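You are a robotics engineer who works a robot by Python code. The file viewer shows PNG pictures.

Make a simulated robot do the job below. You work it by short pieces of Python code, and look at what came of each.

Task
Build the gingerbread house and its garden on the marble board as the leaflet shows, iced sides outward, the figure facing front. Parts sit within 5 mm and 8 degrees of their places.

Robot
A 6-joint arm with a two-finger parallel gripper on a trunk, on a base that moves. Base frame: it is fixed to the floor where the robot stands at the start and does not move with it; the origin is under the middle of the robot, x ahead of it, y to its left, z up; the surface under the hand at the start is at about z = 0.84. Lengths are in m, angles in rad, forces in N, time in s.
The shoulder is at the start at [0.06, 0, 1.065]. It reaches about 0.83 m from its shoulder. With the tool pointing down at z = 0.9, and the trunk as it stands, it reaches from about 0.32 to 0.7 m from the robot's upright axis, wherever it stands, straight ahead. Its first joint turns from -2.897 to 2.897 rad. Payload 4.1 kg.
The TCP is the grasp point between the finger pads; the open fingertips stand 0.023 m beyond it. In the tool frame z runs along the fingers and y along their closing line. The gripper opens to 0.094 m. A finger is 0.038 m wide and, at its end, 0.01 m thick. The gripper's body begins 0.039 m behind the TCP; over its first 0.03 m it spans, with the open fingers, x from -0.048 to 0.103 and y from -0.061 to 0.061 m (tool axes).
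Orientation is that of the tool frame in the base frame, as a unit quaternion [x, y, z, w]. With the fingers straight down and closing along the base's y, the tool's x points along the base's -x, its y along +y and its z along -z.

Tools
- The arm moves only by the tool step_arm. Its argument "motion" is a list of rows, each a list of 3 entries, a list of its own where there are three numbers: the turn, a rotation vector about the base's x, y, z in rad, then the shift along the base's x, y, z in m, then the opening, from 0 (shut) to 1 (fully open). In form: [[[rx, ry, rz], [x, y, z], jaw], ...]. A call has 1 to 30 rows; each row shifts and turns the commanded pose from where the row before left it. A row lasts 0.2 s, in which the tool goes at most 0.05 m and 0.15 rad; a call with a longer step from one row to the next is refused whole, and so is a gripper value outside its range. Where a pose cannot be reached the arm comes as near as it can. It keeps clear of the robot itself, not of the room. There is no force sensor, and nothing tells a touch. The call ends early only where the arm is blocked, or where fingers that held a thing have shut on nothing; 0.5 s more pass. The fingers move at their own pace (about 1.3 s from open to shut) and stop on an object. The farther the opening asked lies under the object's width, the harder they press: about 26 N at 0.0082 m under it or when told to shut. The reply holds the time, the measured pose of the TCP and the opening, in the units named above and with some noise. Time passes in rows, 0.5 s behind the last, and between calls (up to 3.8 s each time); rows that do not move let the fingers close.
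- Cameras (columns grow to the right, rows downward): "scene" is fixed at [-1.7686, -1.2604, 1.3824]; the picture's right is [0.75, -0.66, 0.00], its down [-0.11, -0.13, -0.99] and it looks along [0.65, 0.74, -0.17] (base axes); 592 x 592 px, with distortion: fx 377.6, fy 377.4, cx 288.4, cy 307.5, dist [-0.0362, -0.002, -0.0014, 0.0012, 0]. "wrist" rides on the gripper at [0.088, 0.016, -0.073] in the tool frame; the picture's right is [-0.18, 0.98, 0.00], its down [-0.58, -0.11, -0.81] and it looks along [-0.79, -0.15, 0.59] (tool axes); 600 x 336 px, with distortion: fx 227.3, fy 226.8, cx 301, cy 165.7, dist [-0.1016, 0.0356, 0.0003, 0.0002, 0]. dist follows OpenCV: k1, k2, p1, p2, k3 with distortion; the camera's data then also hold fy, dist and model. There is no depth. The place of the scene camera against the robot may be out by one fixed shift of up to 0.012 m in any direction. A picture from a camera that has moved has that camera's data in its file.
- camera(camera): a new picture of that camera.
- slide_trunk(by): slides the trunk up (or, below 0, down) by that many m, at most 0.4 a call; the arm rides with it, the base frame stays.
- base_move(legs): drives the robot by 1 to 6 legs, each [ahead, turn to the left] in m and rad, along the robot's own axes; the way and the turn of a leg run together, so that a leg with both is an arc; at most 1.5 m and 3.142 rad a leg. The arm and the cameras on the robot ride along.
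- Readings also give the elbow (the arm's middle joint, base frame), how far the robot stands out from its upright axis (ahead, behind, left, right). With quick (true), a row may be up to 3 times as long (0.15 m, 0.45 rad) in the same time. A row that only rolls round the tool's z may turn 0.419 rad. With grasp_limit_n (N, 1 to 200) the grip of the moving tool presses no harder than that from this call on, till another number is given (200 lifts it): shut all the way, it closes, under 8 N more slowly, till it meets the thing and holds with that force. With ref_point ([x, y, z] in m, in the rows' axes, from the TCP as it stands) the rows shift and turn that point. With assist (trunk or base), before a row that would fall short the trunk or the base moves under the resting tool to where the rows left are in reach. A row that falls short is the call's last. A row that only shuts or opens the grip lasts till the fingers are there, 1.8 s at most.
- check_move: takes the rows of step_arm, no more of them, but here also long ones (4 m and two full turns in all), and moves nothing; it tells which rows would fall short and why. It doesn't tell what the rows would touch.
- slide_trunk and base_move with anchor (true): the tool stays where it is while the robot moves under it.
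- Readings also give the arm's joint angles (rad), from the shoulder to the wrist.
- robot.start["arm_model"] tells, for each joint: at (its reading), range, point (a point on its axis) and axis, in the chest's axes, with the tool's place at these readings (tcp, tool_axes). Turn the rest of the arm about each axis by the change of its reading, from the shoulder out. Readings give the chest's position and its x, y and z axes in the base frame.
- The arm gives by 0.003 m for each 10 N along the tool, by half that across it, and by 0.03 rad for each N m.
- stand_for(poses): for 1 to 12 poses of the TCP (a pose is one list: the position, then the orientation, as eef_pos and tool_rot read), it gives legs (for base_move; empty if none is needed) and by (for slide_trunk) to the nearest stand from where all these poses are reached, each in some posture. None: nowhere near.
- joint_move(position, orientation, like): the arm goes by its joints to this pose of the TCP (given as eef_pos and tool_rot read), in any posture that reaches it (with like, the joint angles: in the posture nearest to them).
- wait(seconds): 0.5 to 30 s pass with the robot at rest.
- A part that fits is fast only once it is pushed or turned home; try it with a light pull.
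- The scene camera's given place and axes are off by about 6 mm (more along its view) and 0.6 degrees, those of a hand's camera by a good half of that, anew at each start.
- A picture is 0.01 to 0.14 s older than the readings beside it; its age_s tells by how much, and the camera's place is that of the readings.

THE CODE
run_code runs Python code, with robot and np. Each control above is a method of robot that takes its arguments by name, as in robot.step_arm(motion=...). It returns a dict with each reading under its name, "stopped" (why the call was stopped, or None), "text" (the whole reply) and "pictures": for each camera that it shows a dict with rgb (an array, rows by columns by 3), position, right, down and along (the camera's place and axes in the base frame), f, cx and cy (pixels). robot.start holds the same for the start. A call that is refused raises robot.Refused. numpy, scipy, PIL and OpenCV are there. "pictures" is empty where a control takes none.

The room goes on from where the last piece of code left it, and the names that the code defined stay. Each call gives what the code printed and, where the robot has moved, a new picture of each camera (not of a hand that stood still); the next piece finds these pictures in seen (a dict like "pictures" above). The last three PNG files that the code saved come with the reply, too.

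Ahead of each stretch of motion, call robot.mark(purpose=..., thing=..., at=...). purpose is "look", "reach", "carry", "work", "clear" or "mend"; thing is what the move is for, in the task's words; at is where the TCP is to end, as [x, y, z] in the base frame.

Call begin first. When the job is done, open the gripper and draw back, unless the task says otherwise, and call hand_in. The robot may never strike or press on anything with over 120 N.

Request:
begin()

```text
The code runs in /workdir/runs/start0.
clock: 0.0
eef_pos: [0.3494, -0.2502, 1.1623]
tool_rot: [0.001, 1.0, 0.0, 0.0]
grip_width: 0.0939
joint angles: [0.712, 0.031, 0.0, 1.752, 0.0, 1.358, -0.712]
elbow: [0.0949, -0.0311, 1.3759]
trunk travel left (down, up): [-0.495, 0.095]
robot x, y, heading: [0.0028, 0.0009, -0.0]
stands out: [0.402, 0.255, 0.272, 0.311]
chest position: [0.0009, -0.0004, 1.0647]
chest axes: [[1.0, 0.0, 0.0], [0.0, 1.0, 0.0], [0.0, 0.0, 1.0]]
at 0 s; pictures: scene, wrist
```

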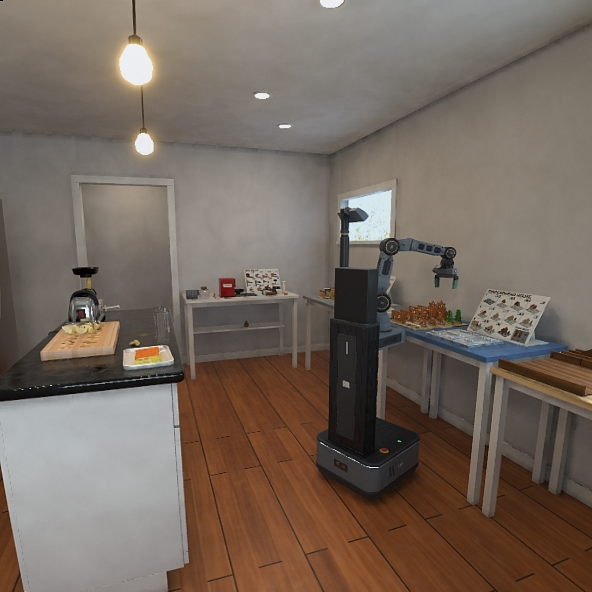

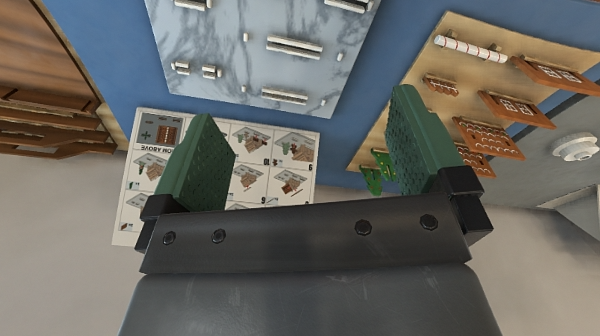

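```python
from PIL import Image
import cv2, os
print(robot.start.keys())
print(robot.start['arm_model'])
for k,p in robot.start['pictures'].items():
    print(k,{a:b for a,b in p.items() if a!='rgb'})
s=robot.start['pictures']
Image.fromarray(s['scene']['rgb']).crop((370,230,592,400)).resize((1332,1020),Image.LANCZOS).save('a.png')
Image.fromarray(s['wrist']['rgb']).rotate(180).resize((1800,1008),Image.LANCZOS).save('b.png')
print(os.listdir('.'))
```

```text
dict_keys(['stopped', 'text', 'clock', 'eef_pos', 'tool_rot', 'grip_width', 'joint angles', 'elbow', 'trunk travel left (down, up)', 'robot x, y, heading', 'stands out', 'chest position', 'chest axes', 'pictures', 'arm_model'])
{'at': [0.71227, 0.03089, 0.0, 1.75301, 0.0, 1.35787, -0.71227], 'range': [[-2.86234, 2.86234], [-1.46608, 2.05949], [0.0, 0.0], [0.03491, 2.56563], [-2.86234, 2.86234], [-2.00713, 2.00713], [-3.00197, 3.00197]], 'point': [[0.06, 0.0, -0.1608], [0.06, 0.0, 0.0001], [0.0622, -0.0019, 0.0937], [0.0947, -0.03, 0.311], [0.1803, -0.1038, 0.3236], [0.3497, -0.2501, 0.2751], [0.3497, -0.2501, 0.2051]], 'axis': [[0.0, 0.0, -1.0], [0.6536, 0.7569, 0.0], [0.0, 0.0, 0.0], [0.6536, 0.7569, 0.0], [0.7397, -0.6388, -0.2115], [0.6536, 0.7569, -0.0001], [-0.0001, 0.0, -1.0]], 'slides': [False, False, False, False, False, False, False], 'tcp': [0.3497, -0.2501, 0.0981], 'tool_axes': [[-1.0, 0.0, 0.0001], [0.0, 1.0, 0.0], [-0.0001, 0.0, -1.0]]}
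scene {'position': array([-1.7686, -1.2604,  1.3824]), 'right': array([ 0.753, -0.658,  0.   ]), 'down': array([-0.1104, -0.1263, -0.9858]), 'along': array([ 0.6487,  0.7423, -0.1678]), 'f': 377.6, 'cx': 288.4, 'cy': 307.5, 'fy': 377.4, 'dist': array([-0.0362, -0.002 , -0.0014,  0.0012,  0.    ]), 'model': 'radial', 'age_s': 0.042}
wrist {'position': array([ 0.2624, -0.2334,  1.236 ]), 'right': array([0.1851, 0.9827, 0.001 ]), 'down': array([ 0.5815, -0.1103,  0.8061]), 'along': array([ 0.7923, -0.1485, -0.5918]), 'f': 227.3, 'cx': 301.0, 'cy': 165.7, 'fy': 226.8, 'dist': array([-0.1016,  0.0356,  0.0003,  0.0002,  0.    ]), 'model': 'radial', 'age_s': 0.022}
['now.json', '.link', '.new', 'a.png', '.mark', '.shown', 'printed.txt', 'pics', 'b.png']
at 0 s; pictures: a.png, b.png
```

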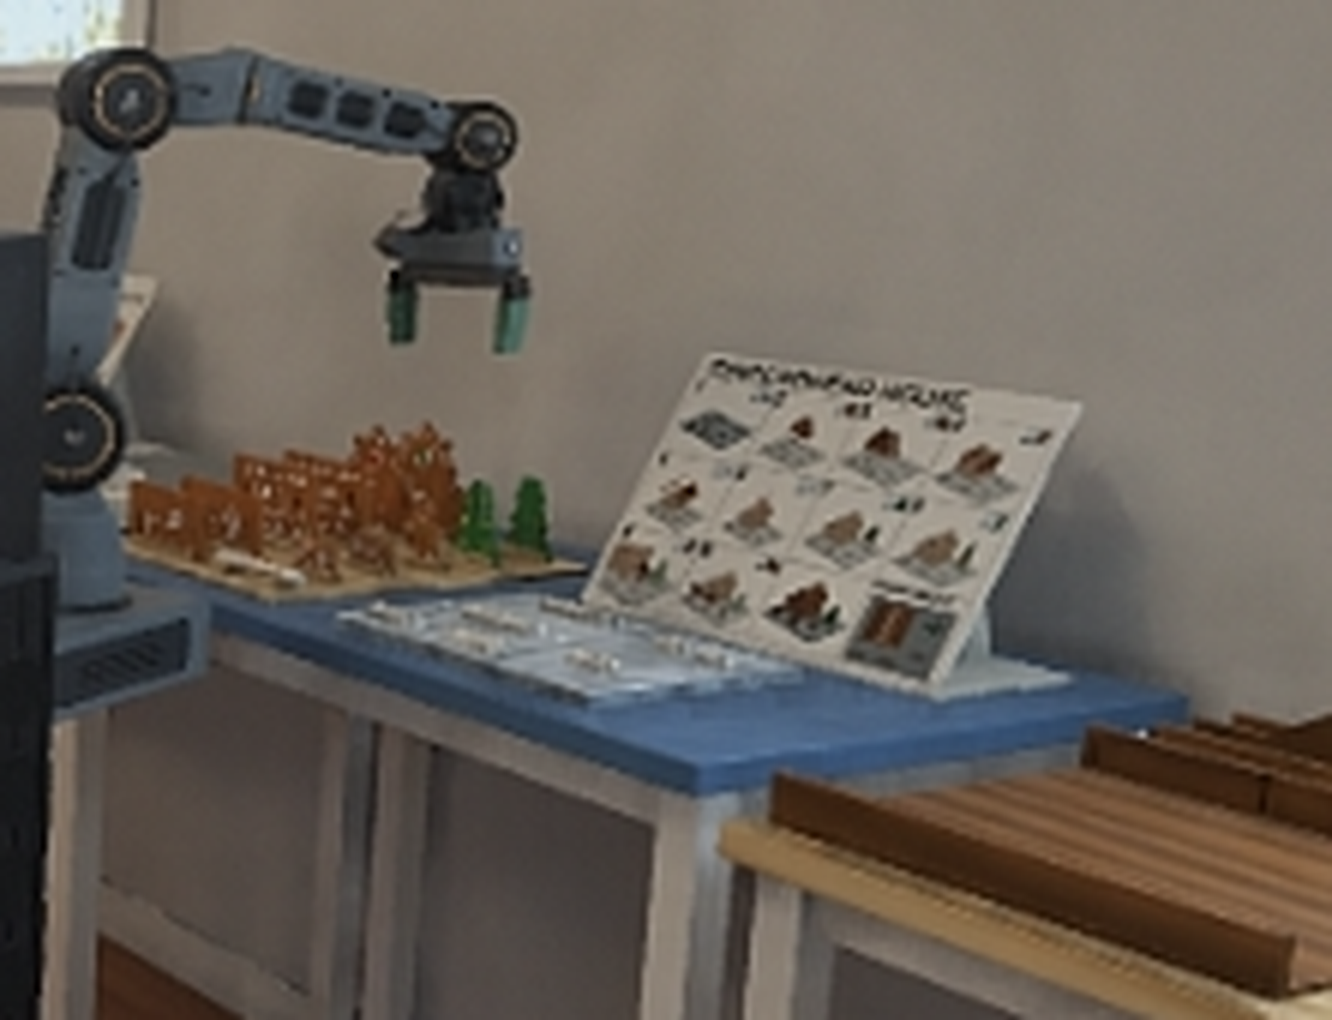

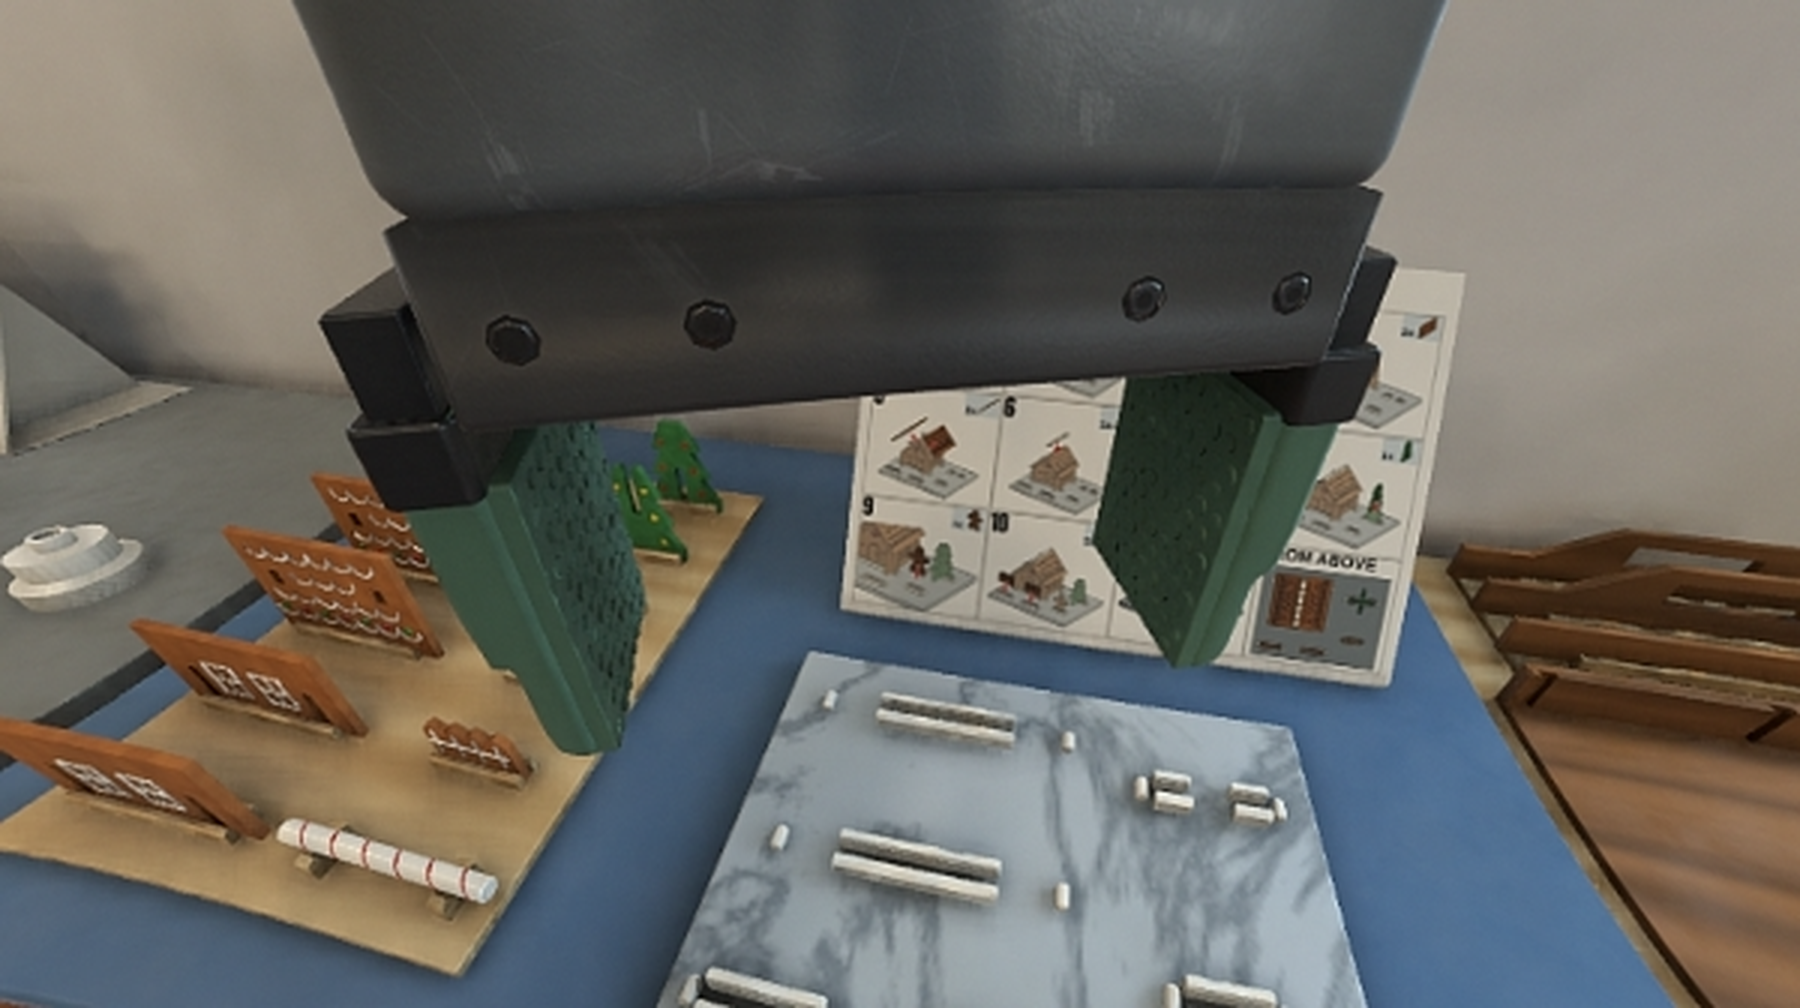

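```python
from scipy.spatial.transform import Rotation as Rot
from scipy.optimize import least_squares
from PIL import ImageDraw
def Kof(p): return np.array([[p['f'],0,p['cx']],[0,p['fy'],p['cy']],[0,0,1.]])
def Rof(p):
    R=np.stack([p['right'],p['down'],p['along']],1)
    u,_,vt=np.linalg.svd(R); return u@vt
def ray(p,uv):
    uv=np.array(uv,float).reshape(-1,1,2)
    n=cv2.undistortPointsIter(uv,Kof(p),np.array(p['dist'],float),None,None,(3,100,1e-9)).reshape(-1,2) if hasattr(cv2,'undistortPointsIter') else None
    if n is None:
        d=(uv.reshape(-1,2)-[p['cx'],p['cy']])/[p['f'],p['fy']]; n=d.copy()
        for i in range(60): n=n+(d-distort(n,p['dist']))
    d=np.c_[n,np.ones(len(n))]@Rof(p).T
    return d/np.linalg.norm(d,axis=1)[:,None]
def distort(n,k):
    x,y=n[...,0],n[...,1]; r2=x*x+y*y
    s=1+k[0]*r2+k[1]*r2**2+k[4]*r2**3
    return np.stack([x*s+2*k[2]*x*y+k[3]*(r2+2*x*x),y*s+k[2]*(r2+2*y*y)+2*k[3]*x*y],-1)
def proj(p,P):
    c=(np.array(P,float)-p['position'])@Rof(p)
    n=c[...,:2]/np.maximum(c[...,2:3],1e-4)
    return distort(n,p['dist'])*[p['f'],p['fy']]+[p['cx'],p['cy']]
def onz(p,uv,z):
    d=ray(p,uv); t=(z-p['position'][2])/d[:,2]
    return p['position']+d*t[:,None]
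def tri(obs):
    A=np.zeros((3,3));b=np.zeros(3)
    for p,uv in obs:
        d=ray(p,uv)[0];M=np.eye(3)-np.outer(d,d);A+=M;b+=M@p['position']
    X=np.linalg.solve(A,b)
    return X,[np.round(proj(p,X)-uv,1) for p,uv in obs]
def zoom(p,box,k,name,rot=False,grid=True,step=10,marks=None,lines=None,gain=1.0):
    x0,y0,x1,y1=box
    rgb=np.clip(p['rgb']*gain,0,255).astype(np.uint8)
    im=Image.fromarray(rgb).crop(box).resize(((x1-x0)*k,(y1-y0)*k),Image.BICUBIC)
    if rot: im=im.rotate(180)
    W,H=im.size
    def m(u,v):
        a,b=(u-x0+.5)*k,(v-y0+.5)*k
        return (W-a,H-b) if rot else (a,b)
    d=ImageDraw.Draw(im)
    if grid:
        for u in range((x0//step+1)*step,x1,step):
            a,_=m(u,0); d.line([(a,0),(a,8)],fill=(255,255,0)); d.text((a-8,9),str(u),fill=(255,255,0))
            for v in range((y0//step+1)*step,y1,step):
                a,b=m(u,v); d.rectangle([a-.5,b-.5,a+.5,b+.5],fill=(0,255,255))
        for v in range((y0//step+1)*step,y1,step):
            _,b=m(0,v); d.line([(0,b),(8,b)],fill=(255,255,0)); d.text((10,b-5),str(v),fill=(255,255,0))
    if marks is not None:
        for u,v in marks:
            a,b=m(u,v); d.ellipse([a-3,b-3,a+3,b+3],outline=(255,0,255))
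    if lines is not None:
        for L in lines:
            d.line([m(u,v) for u,v in L],fill=(0,255,0))
    im.save(name)
def ortho(p,O,U,V,nu,nv,res):
    a,b=np.meshgrid(np.arange(nu)*res,np.arange(nv)*res)
    P=np.array(O)+a[...,None]*np.array(U)+b[...,None]*np.array(V)
    uv=proj(p,P).astype(np.float32)
    return cv2.remap(np.clip(p['rgb'],0,255).astype(np.uint8),uv[...,0],uv[...,1],cv2.INTER_CUBIC)
np.set_printoptions(precision=4,suppress=True,linewidth=150)
w0=s['wrist']; sc0=s['scene']
def fromb(x,y): return (600-x/3-.5,336-y/3-.5)
print('board',onz(w0,[fromb(808,652),fromb(1292,727)],0.85))
print('leaflet bottom',onz(w0,[fromb(840,610),fromb(1390,686)],0.845))
print('tray',onz(w0,[fromb(460,972),fromb(762,495),fromb(0,850)],0.845))
print(tri([(w0,fromb(1465,273)),(sc0,(370+1080/6-.5,230+402/6-.5))]))
print(tri([(w0,fromb(1390,686)),(sc0,(370+935/6-.5,230+695/6-.5))]))
print(tri([(w0,fromb(460,972)),(sc0,(370+272/6-.5,230+601/6-.5))]))
print(tri([(w0,fromb(762,495)),(sc0,(370+588/6-.5,230+567/6-.5))]))
r=robot.camera(camera='scene'); print(r['text'])
r=robot.camera(camera='scene'); print(r['text'])
```

```text
board [[ 0.6139 -0.2326  0.85  ]
 [ 0.4802 -0.5505  0.85  ]]
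leaflet bottom [[ 0.6588 -0.262   0.845 ]
 [ 0.4986 -0.6517  0.845 ]]
tray [[ 0.4268 -0.0331  0.845 ]
 [ 0.8348 -0.2047  0.845 ]
 [ 0.5475  0.2551  0.845 ]]
(array([ 0.6209, -0.6873,  1.1057]), [array([ 1.2, -2.6]), array([ 0.3, -0.9])])
(array([ 0.49  , -0.6371,  0.8468]), [array([ 2.3, -3.6]), array([ 1.3, -1.2])])
(array([ 0.4313, -0.0109,  0.825 ]), [array([ 8.5, -3.9]), array([1.8, 0.6])])
(array([ 0.8031, -0.1933,  0.8517]), [array([ 3.9, -4.7]), array([ 2.4, -1.3])])
taken
taken
at 0 s; pictures: none, as the robot has not moved
```

```python
R0=np.diag([-1.,1,-1])
def Rz(deg): return Rot.from_euler('z',deg,degrees=True).as_matrix()
def Rax(ax,deg): return Rot.from_rotvec(np.array(ax,float)/np.linalg.norm(ax)*np.radians(deg)).as_matrix()
TY=-22.6
RT=Rz(TY)
def T2B(p): return np.array(p,float)@RT.T
def B2T(p): return np.array(p,float)@RT
st=robot.start
Rt=Rot.from_quat(st['tool_rot']).as_matrix()
cam_t=Rt.T@(w0['position']-np.array(st['eef_pos'])); cam_R=Rt.T@Rof(w0)
print(cam_t,cam_R)
def simcam(pos,R):
    p=dict(w0); p['position']=pos+R@cam_t; M=R@cam_R
    p['right'],p['down'],p['along']=M.T
    return p
cmd={'p':np.array([0.3497,-0.2501,1.1628]),'R':R0.copy(),'g':1.0}
def plan(wps,vmax=0.04,wmax=0.13,start=None):
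    # wps: list of (pos,R,jaw[,step]) ; straight segments
    c=start or cmd
    p,R,g=c['p'].copy(),c['R'].copy(),c['g']; rows=[]
    for w in wps:
        p1=p if w[0] is None else np.array(w[0],float); R1=R if w[1] is None else w[1]; g1=g if w[2] is None else w[2]
        v=w[3] if len(w)>3 else vmax
        rv=Rot.from_matrix(R1@R.T).as_rotvec()
        n=max(1,int(np.ceil(max(np.linalg.norm(p1-p)/v,np.linalg.norm(rv)/wmax)-1e-9)))
        for i in range(n): rows.append([(rv/n).tolist(),((p1-p)/n).tolist(),float(g+(g1-g)*(i+1)/n)])
        p,R,g=p1,R1,g1
    return rows
log=[]
def run(rows,**kw):
    global last
    for i in range(0,len(rows),30):
        ch=rows[i:i+30]
        r=robot.step_arm(motion=ch,**kw)
        for a,b,g in ch:
            cmd['p']=cmd['p']+b; cmd['R']=Rot.from_rotvec(a).as_matrix()@cmd['R']; cmd['g']=g
        last=r; log.append(r)
        e=np.array(r['eef_pos'])-cmd['p']; er=Rot.from_matrix(Rot.from_quat(r['tool_rot']).as_matrix()@cmd['R'].T).as_rotvec()
        print('t',r['clock'],'T pos',B2T(r['eef_pos']),'err mm',np.round(B2T(e)*1e3,1),'rot err deg',np.round(np.degrees(B2T(er)),2),'grip',r['grip_width'],'stopped',r['stopped'])
        if r['stopped']: print(r['text']); break
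    return r
LC=T2B([[0.71,0.01,0.846],[0.70,-0.40,0.846],[0.837,-0.40,1.106],[0.837,0.01,1.106]])
def lookpose(cT,pitch,yaw=0):
    R=RT@Rz(yaw)@Rax([0,1,0],-pitch)@Rz(10.6)@R0
    return T2B(cT)-R@cam_t,R
for cT,pi in [([0.50,-0.195,1.13],22),([0.52,-0.195,1.15],20),([0.53,-0.195,1.15],20)]:
    p,R=lookpose(cT,pi); print(B2T(p),proj(simcam(p,R),LC).round())
    print(robot.check_move(motion=plan([(p,R,1)]))['text'])
```

```text
[ 0.087   0.0166 -0.0737] [[-0.1831 -0.5817 -0.7926]
 [ 0.9831 -0.1092 -0.147 ]
 [-0.001  -0.8061  0.5918]]
[ 0.6098 -0.1953  1.0949] [[459.  -6.]
 [137. -14.]
 [166. 205.]
 [436. 205.]]
every row is in reach
[ 0.6285 -0.1953  1.111 ] [[462. -22.]
 [133. -31.]
 [159. 198.]
 [442. 198.]]
every row is in reach
[ 0.6385 -0.1953  1.111 ] [[468. -31.]
 [126. -41.]
 [155. 197.]
 [446. 197.]]
every row is in reach
at 0 s; pictures: scene, wrist
```

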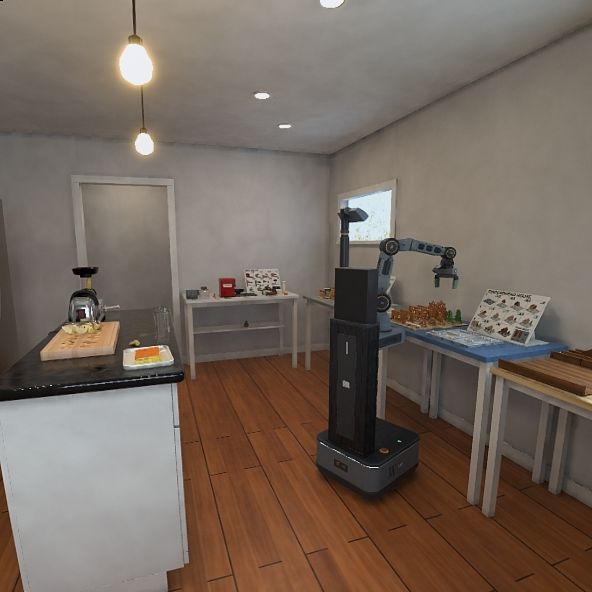

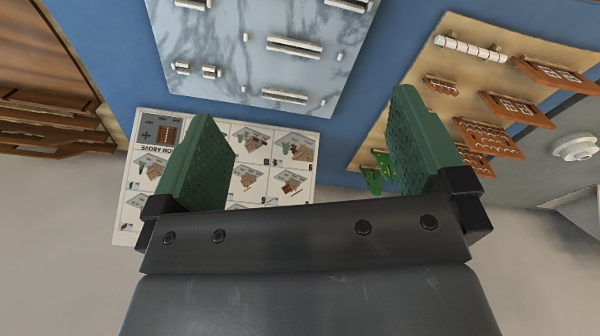

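```python
def avg(cam,n=6):
    ps=[robot.camera(camera=cam)['pictures'][cam] for i in range(n)]
    p=dict(ps[-1]); p['rgb']=np.mean([q['rgb'].astype(float) for q in ps],0)
    for k in ['position','right','down','along']: p[k]=np.mean([q[k] for q in ps],0)
    return p
ps=[robot.camera(camera='wrist') for i in range(3)]
print(ps[0].keys())
for q in ps: print(q['pictures']['wrist']['position'],q['pictures']['wrist']['along'])
print(np.std(ps[0]['pictures']['wrist']['rgb'].astype(float)-ps[1]['pictures']['wrist']['rgb']))
sc0=avg('scene'); w0=avg('wrist')
zoom(sc0,(300,260,580,520),5,'a.png',step=20,gain=1.5)
zoom(w0,(0,0,600,220),3,'b.png',rot=True,step=20,gain=1.2)
print(B2T(onz(sc0,[(485.7,357),(567,346),(405,330.5)],0.84)))
print(B2T(onz(sc0,[(473,503),(381,418),(433,418),(371,499),(318,470),(417,474)],0.0)))
```

```text
dict_keys(['stopped', 'text', 'taken', 'pictures'])
[ 0.2624 -0.2334  1.236 ] [ 0.7923 -0.1485 -0.5918]
[ 0.2624 -0.2334  1.236 ] [ 0.7923 -0.1485 -0.5918]
[ 0.2624 -0.2334  1.236 ] [ 0.7923 -0.1485 -0.5918]
2.32962573850302
[[ 0.3157 -0.4897  0.84  ]
 [ 0.8937 -0.4861  0.84  ]
 [ 0.287   0.121   0.84  ]]
[[ 0.3704 -0.4562  0.    ]
 [ 0.455   0.5982  0.    ]
 [ 0.8495  0.4589  0.    ]
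 [-0.1327 -0.2402  0.    ]
 [-0.3015  0.1061  0.    ]
 [ 0.2515 -0.1304  0.    ]]
at 0 s; pictures: a.png, b.png
```

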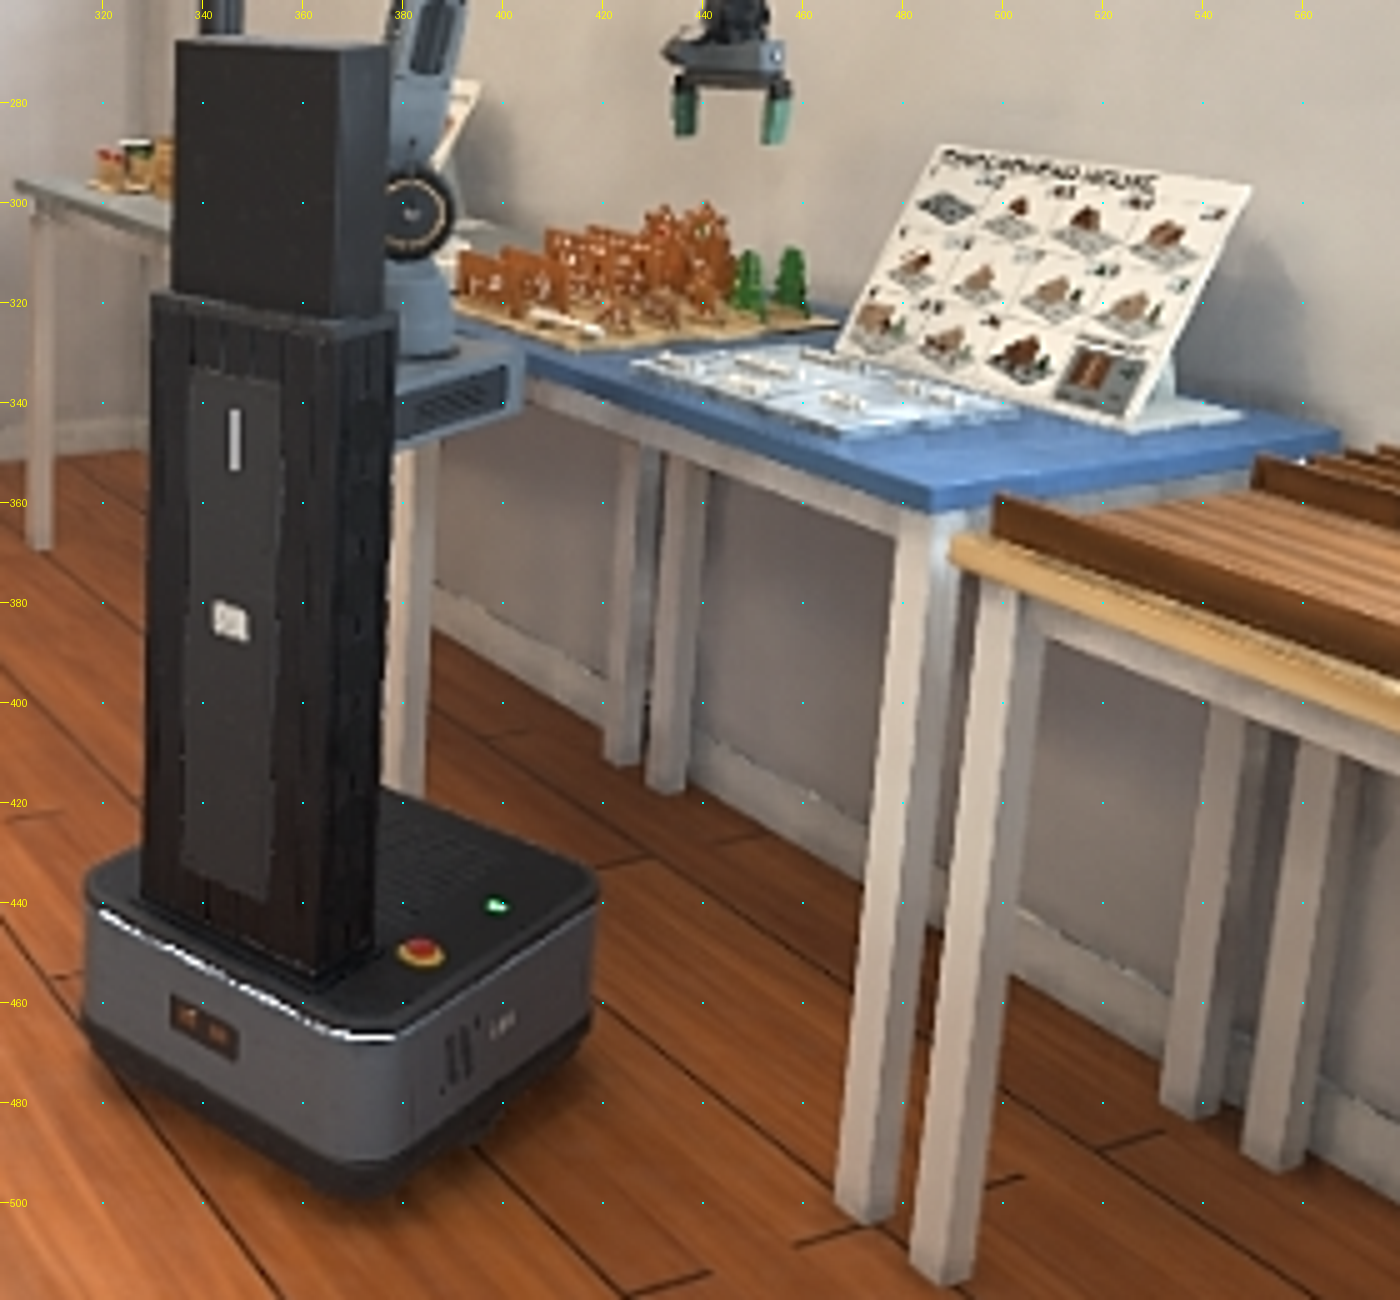

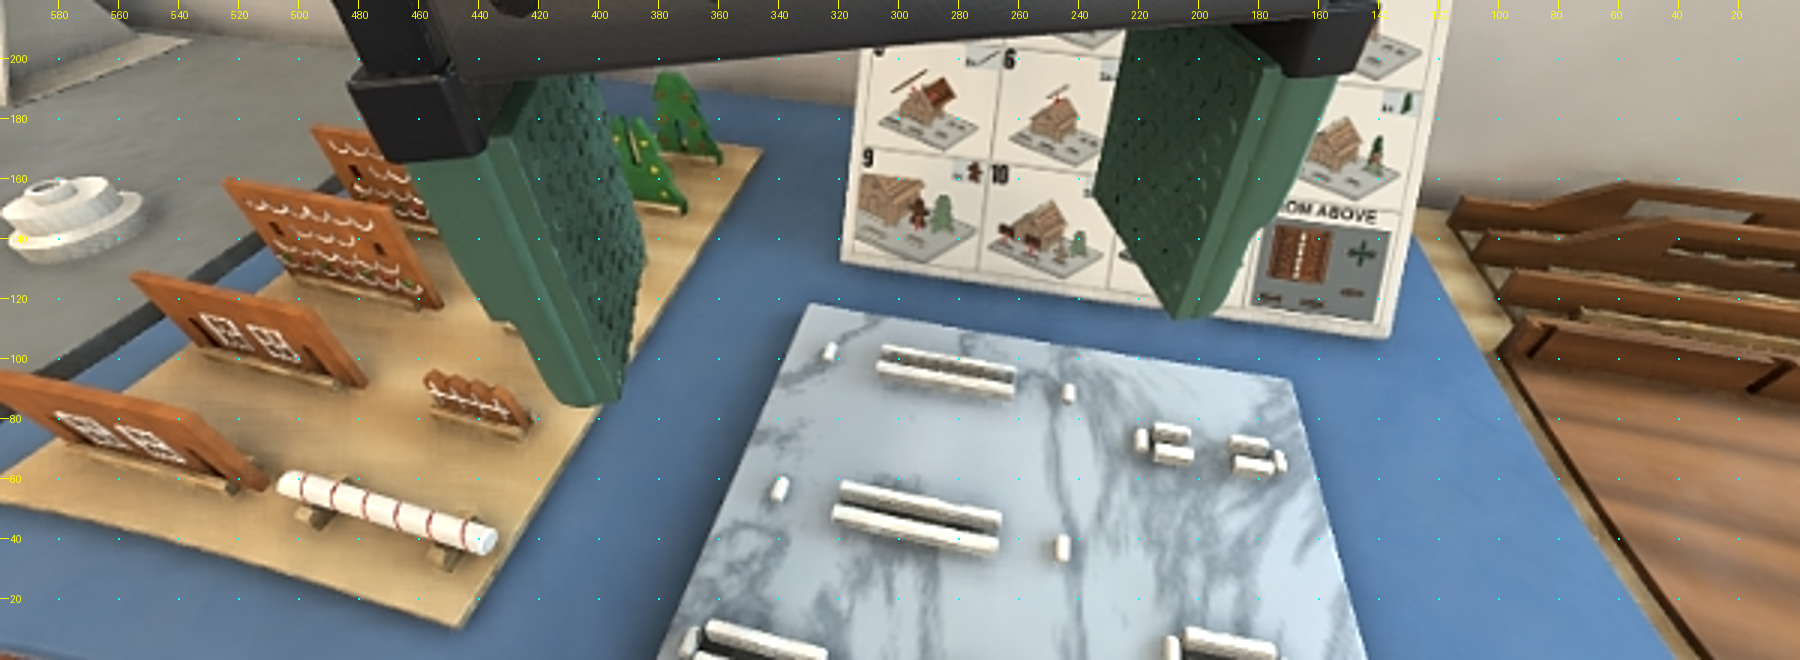

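```python
def onplane(p,uv,P0,n):
    d=ray(p,uv); n=np.array(n,float); t=((np.array(P0)-p['position'])@n)/(d@n)
    return p['position']+d*t[:,None]
for y in [-0.08,-0.1,-0.12,-0.14]:
    print(y,onplane(sc0,[(404,330.5),(404,342),(379,323),(369,324)],[0,y,0],[0,1,0]).round(3).tolist())
for y in [0.1,0.12,0.14]: print(onplane(sc0,[(329,318)],[0,y,0],[0,1,0]))
print(proj(sc0,[[0.06,0,1.065],[0.3497,-0.2501,1.1628],[0.3497,-0.2501+.052,1.14],[0.3497,-0.2501-.052,1.14]]))
print(B2T(onz(w0,[(599,4),(580,0.5),(547,50)],0.84)))
print(B2T(onz(w0,[(511,56),(477,91),(452,117),(422,77),(371,149),(359,165),(503,58),(436,40)],0.85)))
```

```text
-0.08 [[0.166, -0.08, 0.877], [0.173, -0.08, 0.806], [-0.087, -0.08, 0.958], [-0.175, -0.08, 0.965]]
-0.1 [[0.134, -0.1, 0.885], [0.14, -0.1, 0.815], [-0.115, -0.1, 0.965], [-0.202, -0.1, 0.972]]
-0.12 [[0.101, -0.12, 0.894], [0.107, -0.12, 0.825], [-0.144, -0.12, 0.972], [-0.229, -0.12, 0.979]]
-0.14 [[0.068, -0.14, 0.902], [0.075, -0.14, 0.835], [-0.172, -0.14, 0.979], [-0.256, -0.14, 0.986]]
[[-0.289   0.1     0.9848]]
[[-0.2672  0.12    0.979 ]]
[[-0.2455  0.14    0.9731]]
[[383.3293 299.1134]
 [450.11   282.2168]
 [441.2647 285.4066]
 [458.6878 286.9352]]
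[[0.3576 0.3552 0.84  ]
 [0.3576 0.3232 0.84  ]
 [0.4199 0.3602 0.84  ]]
[[0.4392 0.2966 0.85  ]
 [0.5158 0.2961 0.85  ]
 [0.5892 0.2951 0.85  ]
 [0.5156 0.1624 0.85  ]
 [0.7355 0.1594 0.85  ]
 [0.8086 0.1571 0.85  ]
 [0.4455 0.2857 0.85  ]
 [0.4474 0.1432 0.85  ]]
at 0 s; pictures: none, as the robot has not moved
```

```python
def LP(a,b): return LC[0]+(LC[1]-LC[0])*a+(LC[3]-LC[0])*b
pts=np.array([LP(a,b) for b in (0.03,0.32,0.6,0.88) for a in (0.02,0.5,0.98)])
for cT,pi in [([0.59,-0.195,1.13],33),([0.58,-0.195,1.12],35),([0.58,-0.195,1.10],38),([0.57,-0.195,1.10],37)]:
    p,R=lookpose(cT,pi); print(B2T(p),proj(simcam(p,R),pts).round().reshape(4,6))
    print(robot.check_move(motion=plan([(p,R,1)]))['text'])
```

```text
[ 0.7045 -0.1953  1.1164] [[ 806. -522.  301. -361. -355. -728.]
 [ 554.  -79.  301.  -76.   24. -103.]
 [ 505.   45.  301.   36.   86.   38.]
 [ 481.  127.  301.  124.  113.  126.]]
every row is in reach
[ 0.6949 -0.1953  1.1105] [[ 788. -484.  301. -335. -326. -670.]
 [ 547.  -67.  301.  -66.   33.  -88.]
 [ 500.   51.  301.   43.   92.   46.]
 [ 475.  130.  301.  128.  119.  129.]]
every row is in reach
[ 0.6952 -0.1953  1.0965] [[ 931. -634.  301. -398. -557. -919.]
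 [ 563.  -68.  301.  -65.   12.  -91.]
 [ 505.   58.  301.   50.   86.   53.]
 [ 477.  137.  301.  135.  118.  136.]]
every row is in reach
[ 0.6851 -0.1953  1.0945] [[ 744. -391.  301. -272. -257. -534.]
 [ 538.  -42.  301.  -45.   45.  -58.]
 [ 495.   67.  301.   59.   98.   62.]
 [ 470.  141.  301.  140.  125.  141.]]
every row is in reach
at 0 s; pictures: scene, wrist
```

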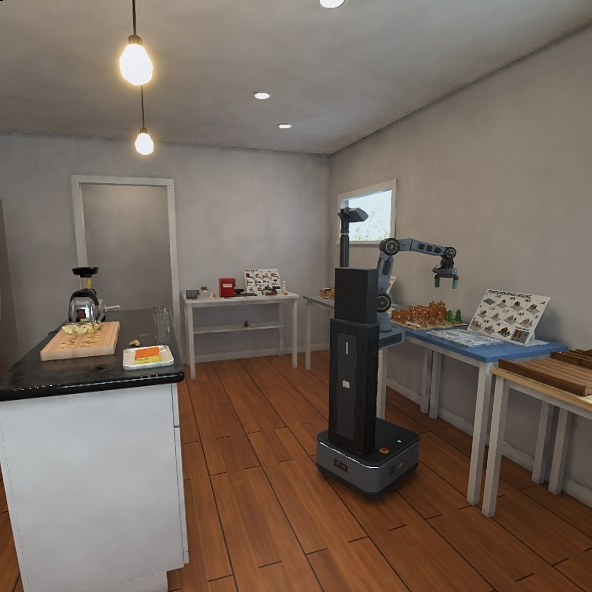

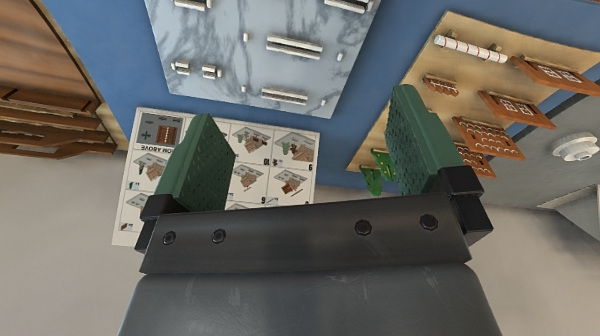

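```python
views={'w0':w0}
def snap(name,n=5):
    p=avg('wrist',n); p['eef']=np.array(last['eef_pos']); p['Rt']=Rot.from_quat(last['tool_rot']).as_matrix()
    p['cp']=cmd['p'].copy(); p['cR']=cmd['R'].copy(); p['g']=last['grip_width']; views[name]=p; return p
w0['eef']=np.array(st['eef_pos']); w0['Rt']=Rt; w0['cp']=cmd['p'].copy(); w0['cR']=cmd['R'].copy()
p,R=lookpose([0.53,-0.195,1.06],22)
robot.mark(purpose='look',thing='leaflet',at=p.tolist())
r=run(plan([(p,R,1)]))
print(r['text'])
a=snap('l1')
zoom(a,(60,0,540,215),4,'a.png',rot=True,grid=False,gain=1.2)
```

```text
t 1.9 T pos [ 0.6362 -0.1982  1.0246] err mm [-3.5 -2.9 -0.3] rot err deg [ 0.06  0.11 -0.15] grip 0.0939 stopped None
clock: 1.9
eef_pos: [0.5112, -0.4275, 1.0246]
tool_rot: [0.104, 0.976, -0.054, 0.182]
grip_width: 0.0939
joint angles: [0.799, 0.719, 0.0, 1.218, 0.195, 0.86, -0.691]
elbow: [0.2216, -0.1693, 1.2761]
joints allow a turn about the tool's z of: [3.665, -2.269]
trunk travel left (down, up): [-0.495, 0.095]
robot x, y, heading: [0.0028, 0.0009, -0.0]
stands out: [0.548, 0.255, 0.273, 0.49]
chest position: [0.0007, -0.0002, 1.0648]
chest axes: [[1.0, 0.0, 0.0002], [0.0, 1.0, -0.0003], [-0.0002, 0.0003, 1.0]]
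at 2 s; pictures: scene, wrist, a.png
```

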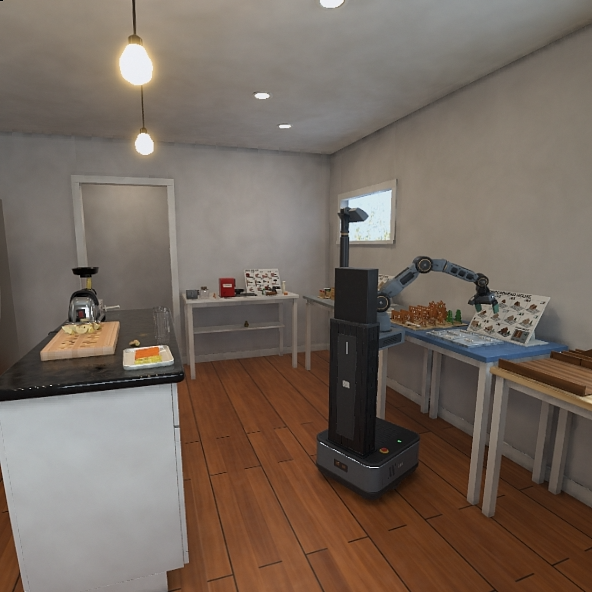

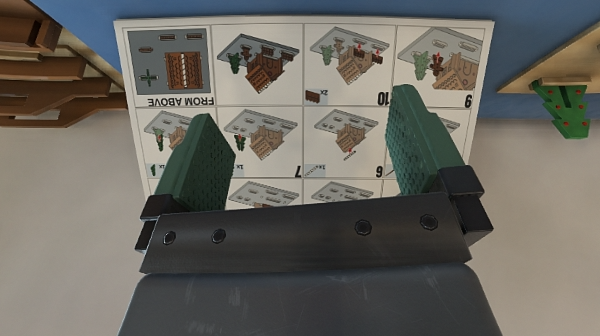

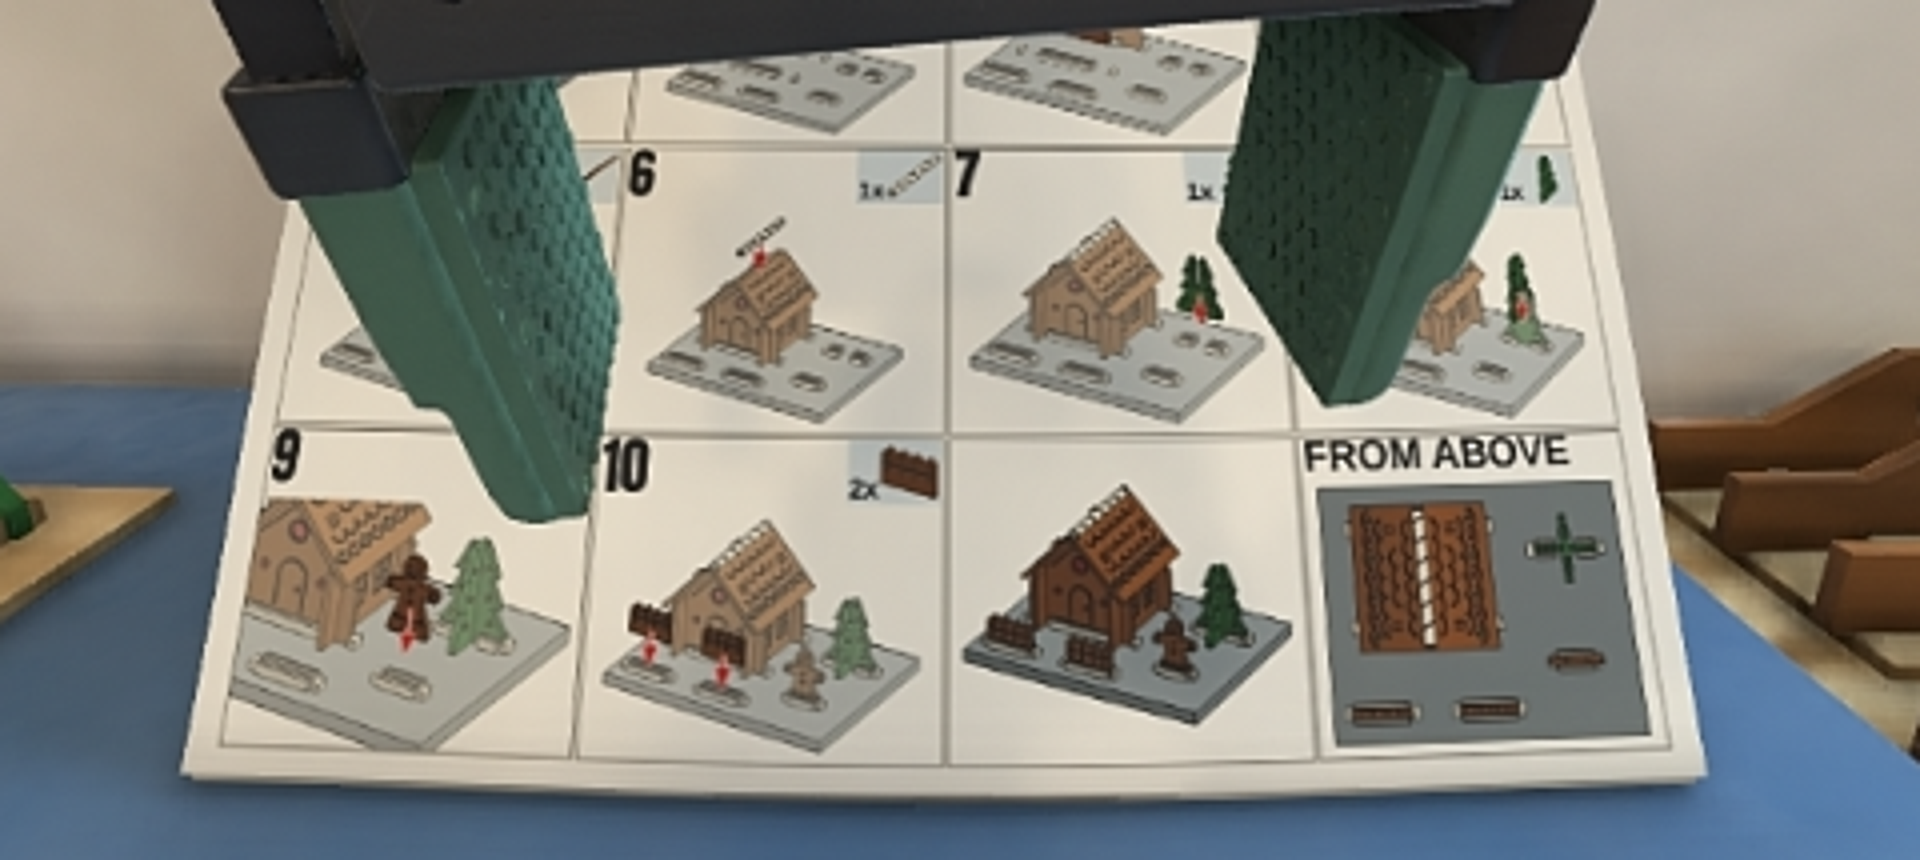

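```python
def eef_of(p):
    R=Rof(p)@cam_R.T; return p['position']-R@cam_t,R
def report(p):
    e,R=eef_of(p); print('TCP T',B2T(e),'err mm',np.round(B2T(e-cmd['p'])*1e3,1),'rot',np.round(np.degrees(B2T(Rot.from_matrix(R@cmd['R'].T).as_rotvec())),2))
report(a); report(seen['wrist'])
a=snap('l1'); report(a)
p,R=lookpose([0.575,-0.195,1.11],37)
robot.mark(purpose='look',thing='leaflet',at=p.tolist())
r=run(plan([(p,R,1)],vmax=0.03,wmax=0.07))
```

```text
TCP T [ 0.6361 -0.1982  1.0254] err mm [-3.7 -2.9  0.5] rot [-0.08  0.11 -0.07]
TCP T [ 0.6361 -0.1982  1.0254] err mm [-3.7 -2.9  0.5] rot [-0.08  0.11 -0.07]
TCP T [ 0.6361 -0.1982  1.0254] err mm [-3.7 -2.9  0.5] rot [-0.08  0.11 -0.07]
t 3.2 T pos [ 0.6908 -0.196   1.1053] err mm [ 0.6 -0.7  0.8] rot err deg [ 0.16 -0.18 -0.05] grip 0.0939 stopped None
at 3 s; pictures: scene, wrist
```

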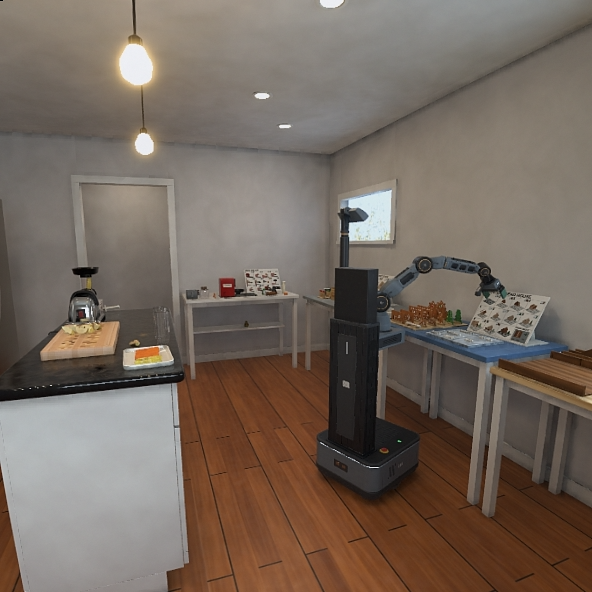

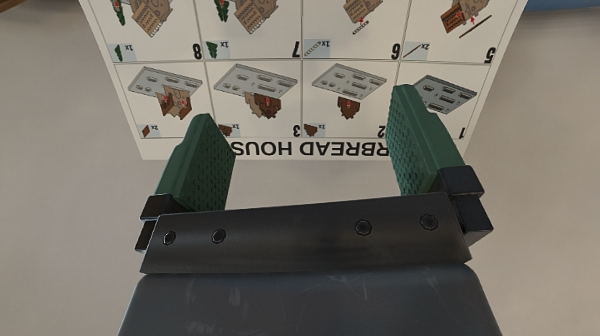

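```python
a=snap('l2'); report(a)
zoom(a,(295,0,535,160),7,'a.png',rot=True,grid=False,gain=1.3)
zoom(a,(65,0,305,160),7,'b.png',rot=True,grid=False,gain=1.3)
```

```text
TCP T [ 0.692  -0.1958  1.1063] err mm [ 1.8 -0.5  1.8] rot [ 0.11 -0.15 -0.26]
at 3 s; pictures: a.png, b.png
```

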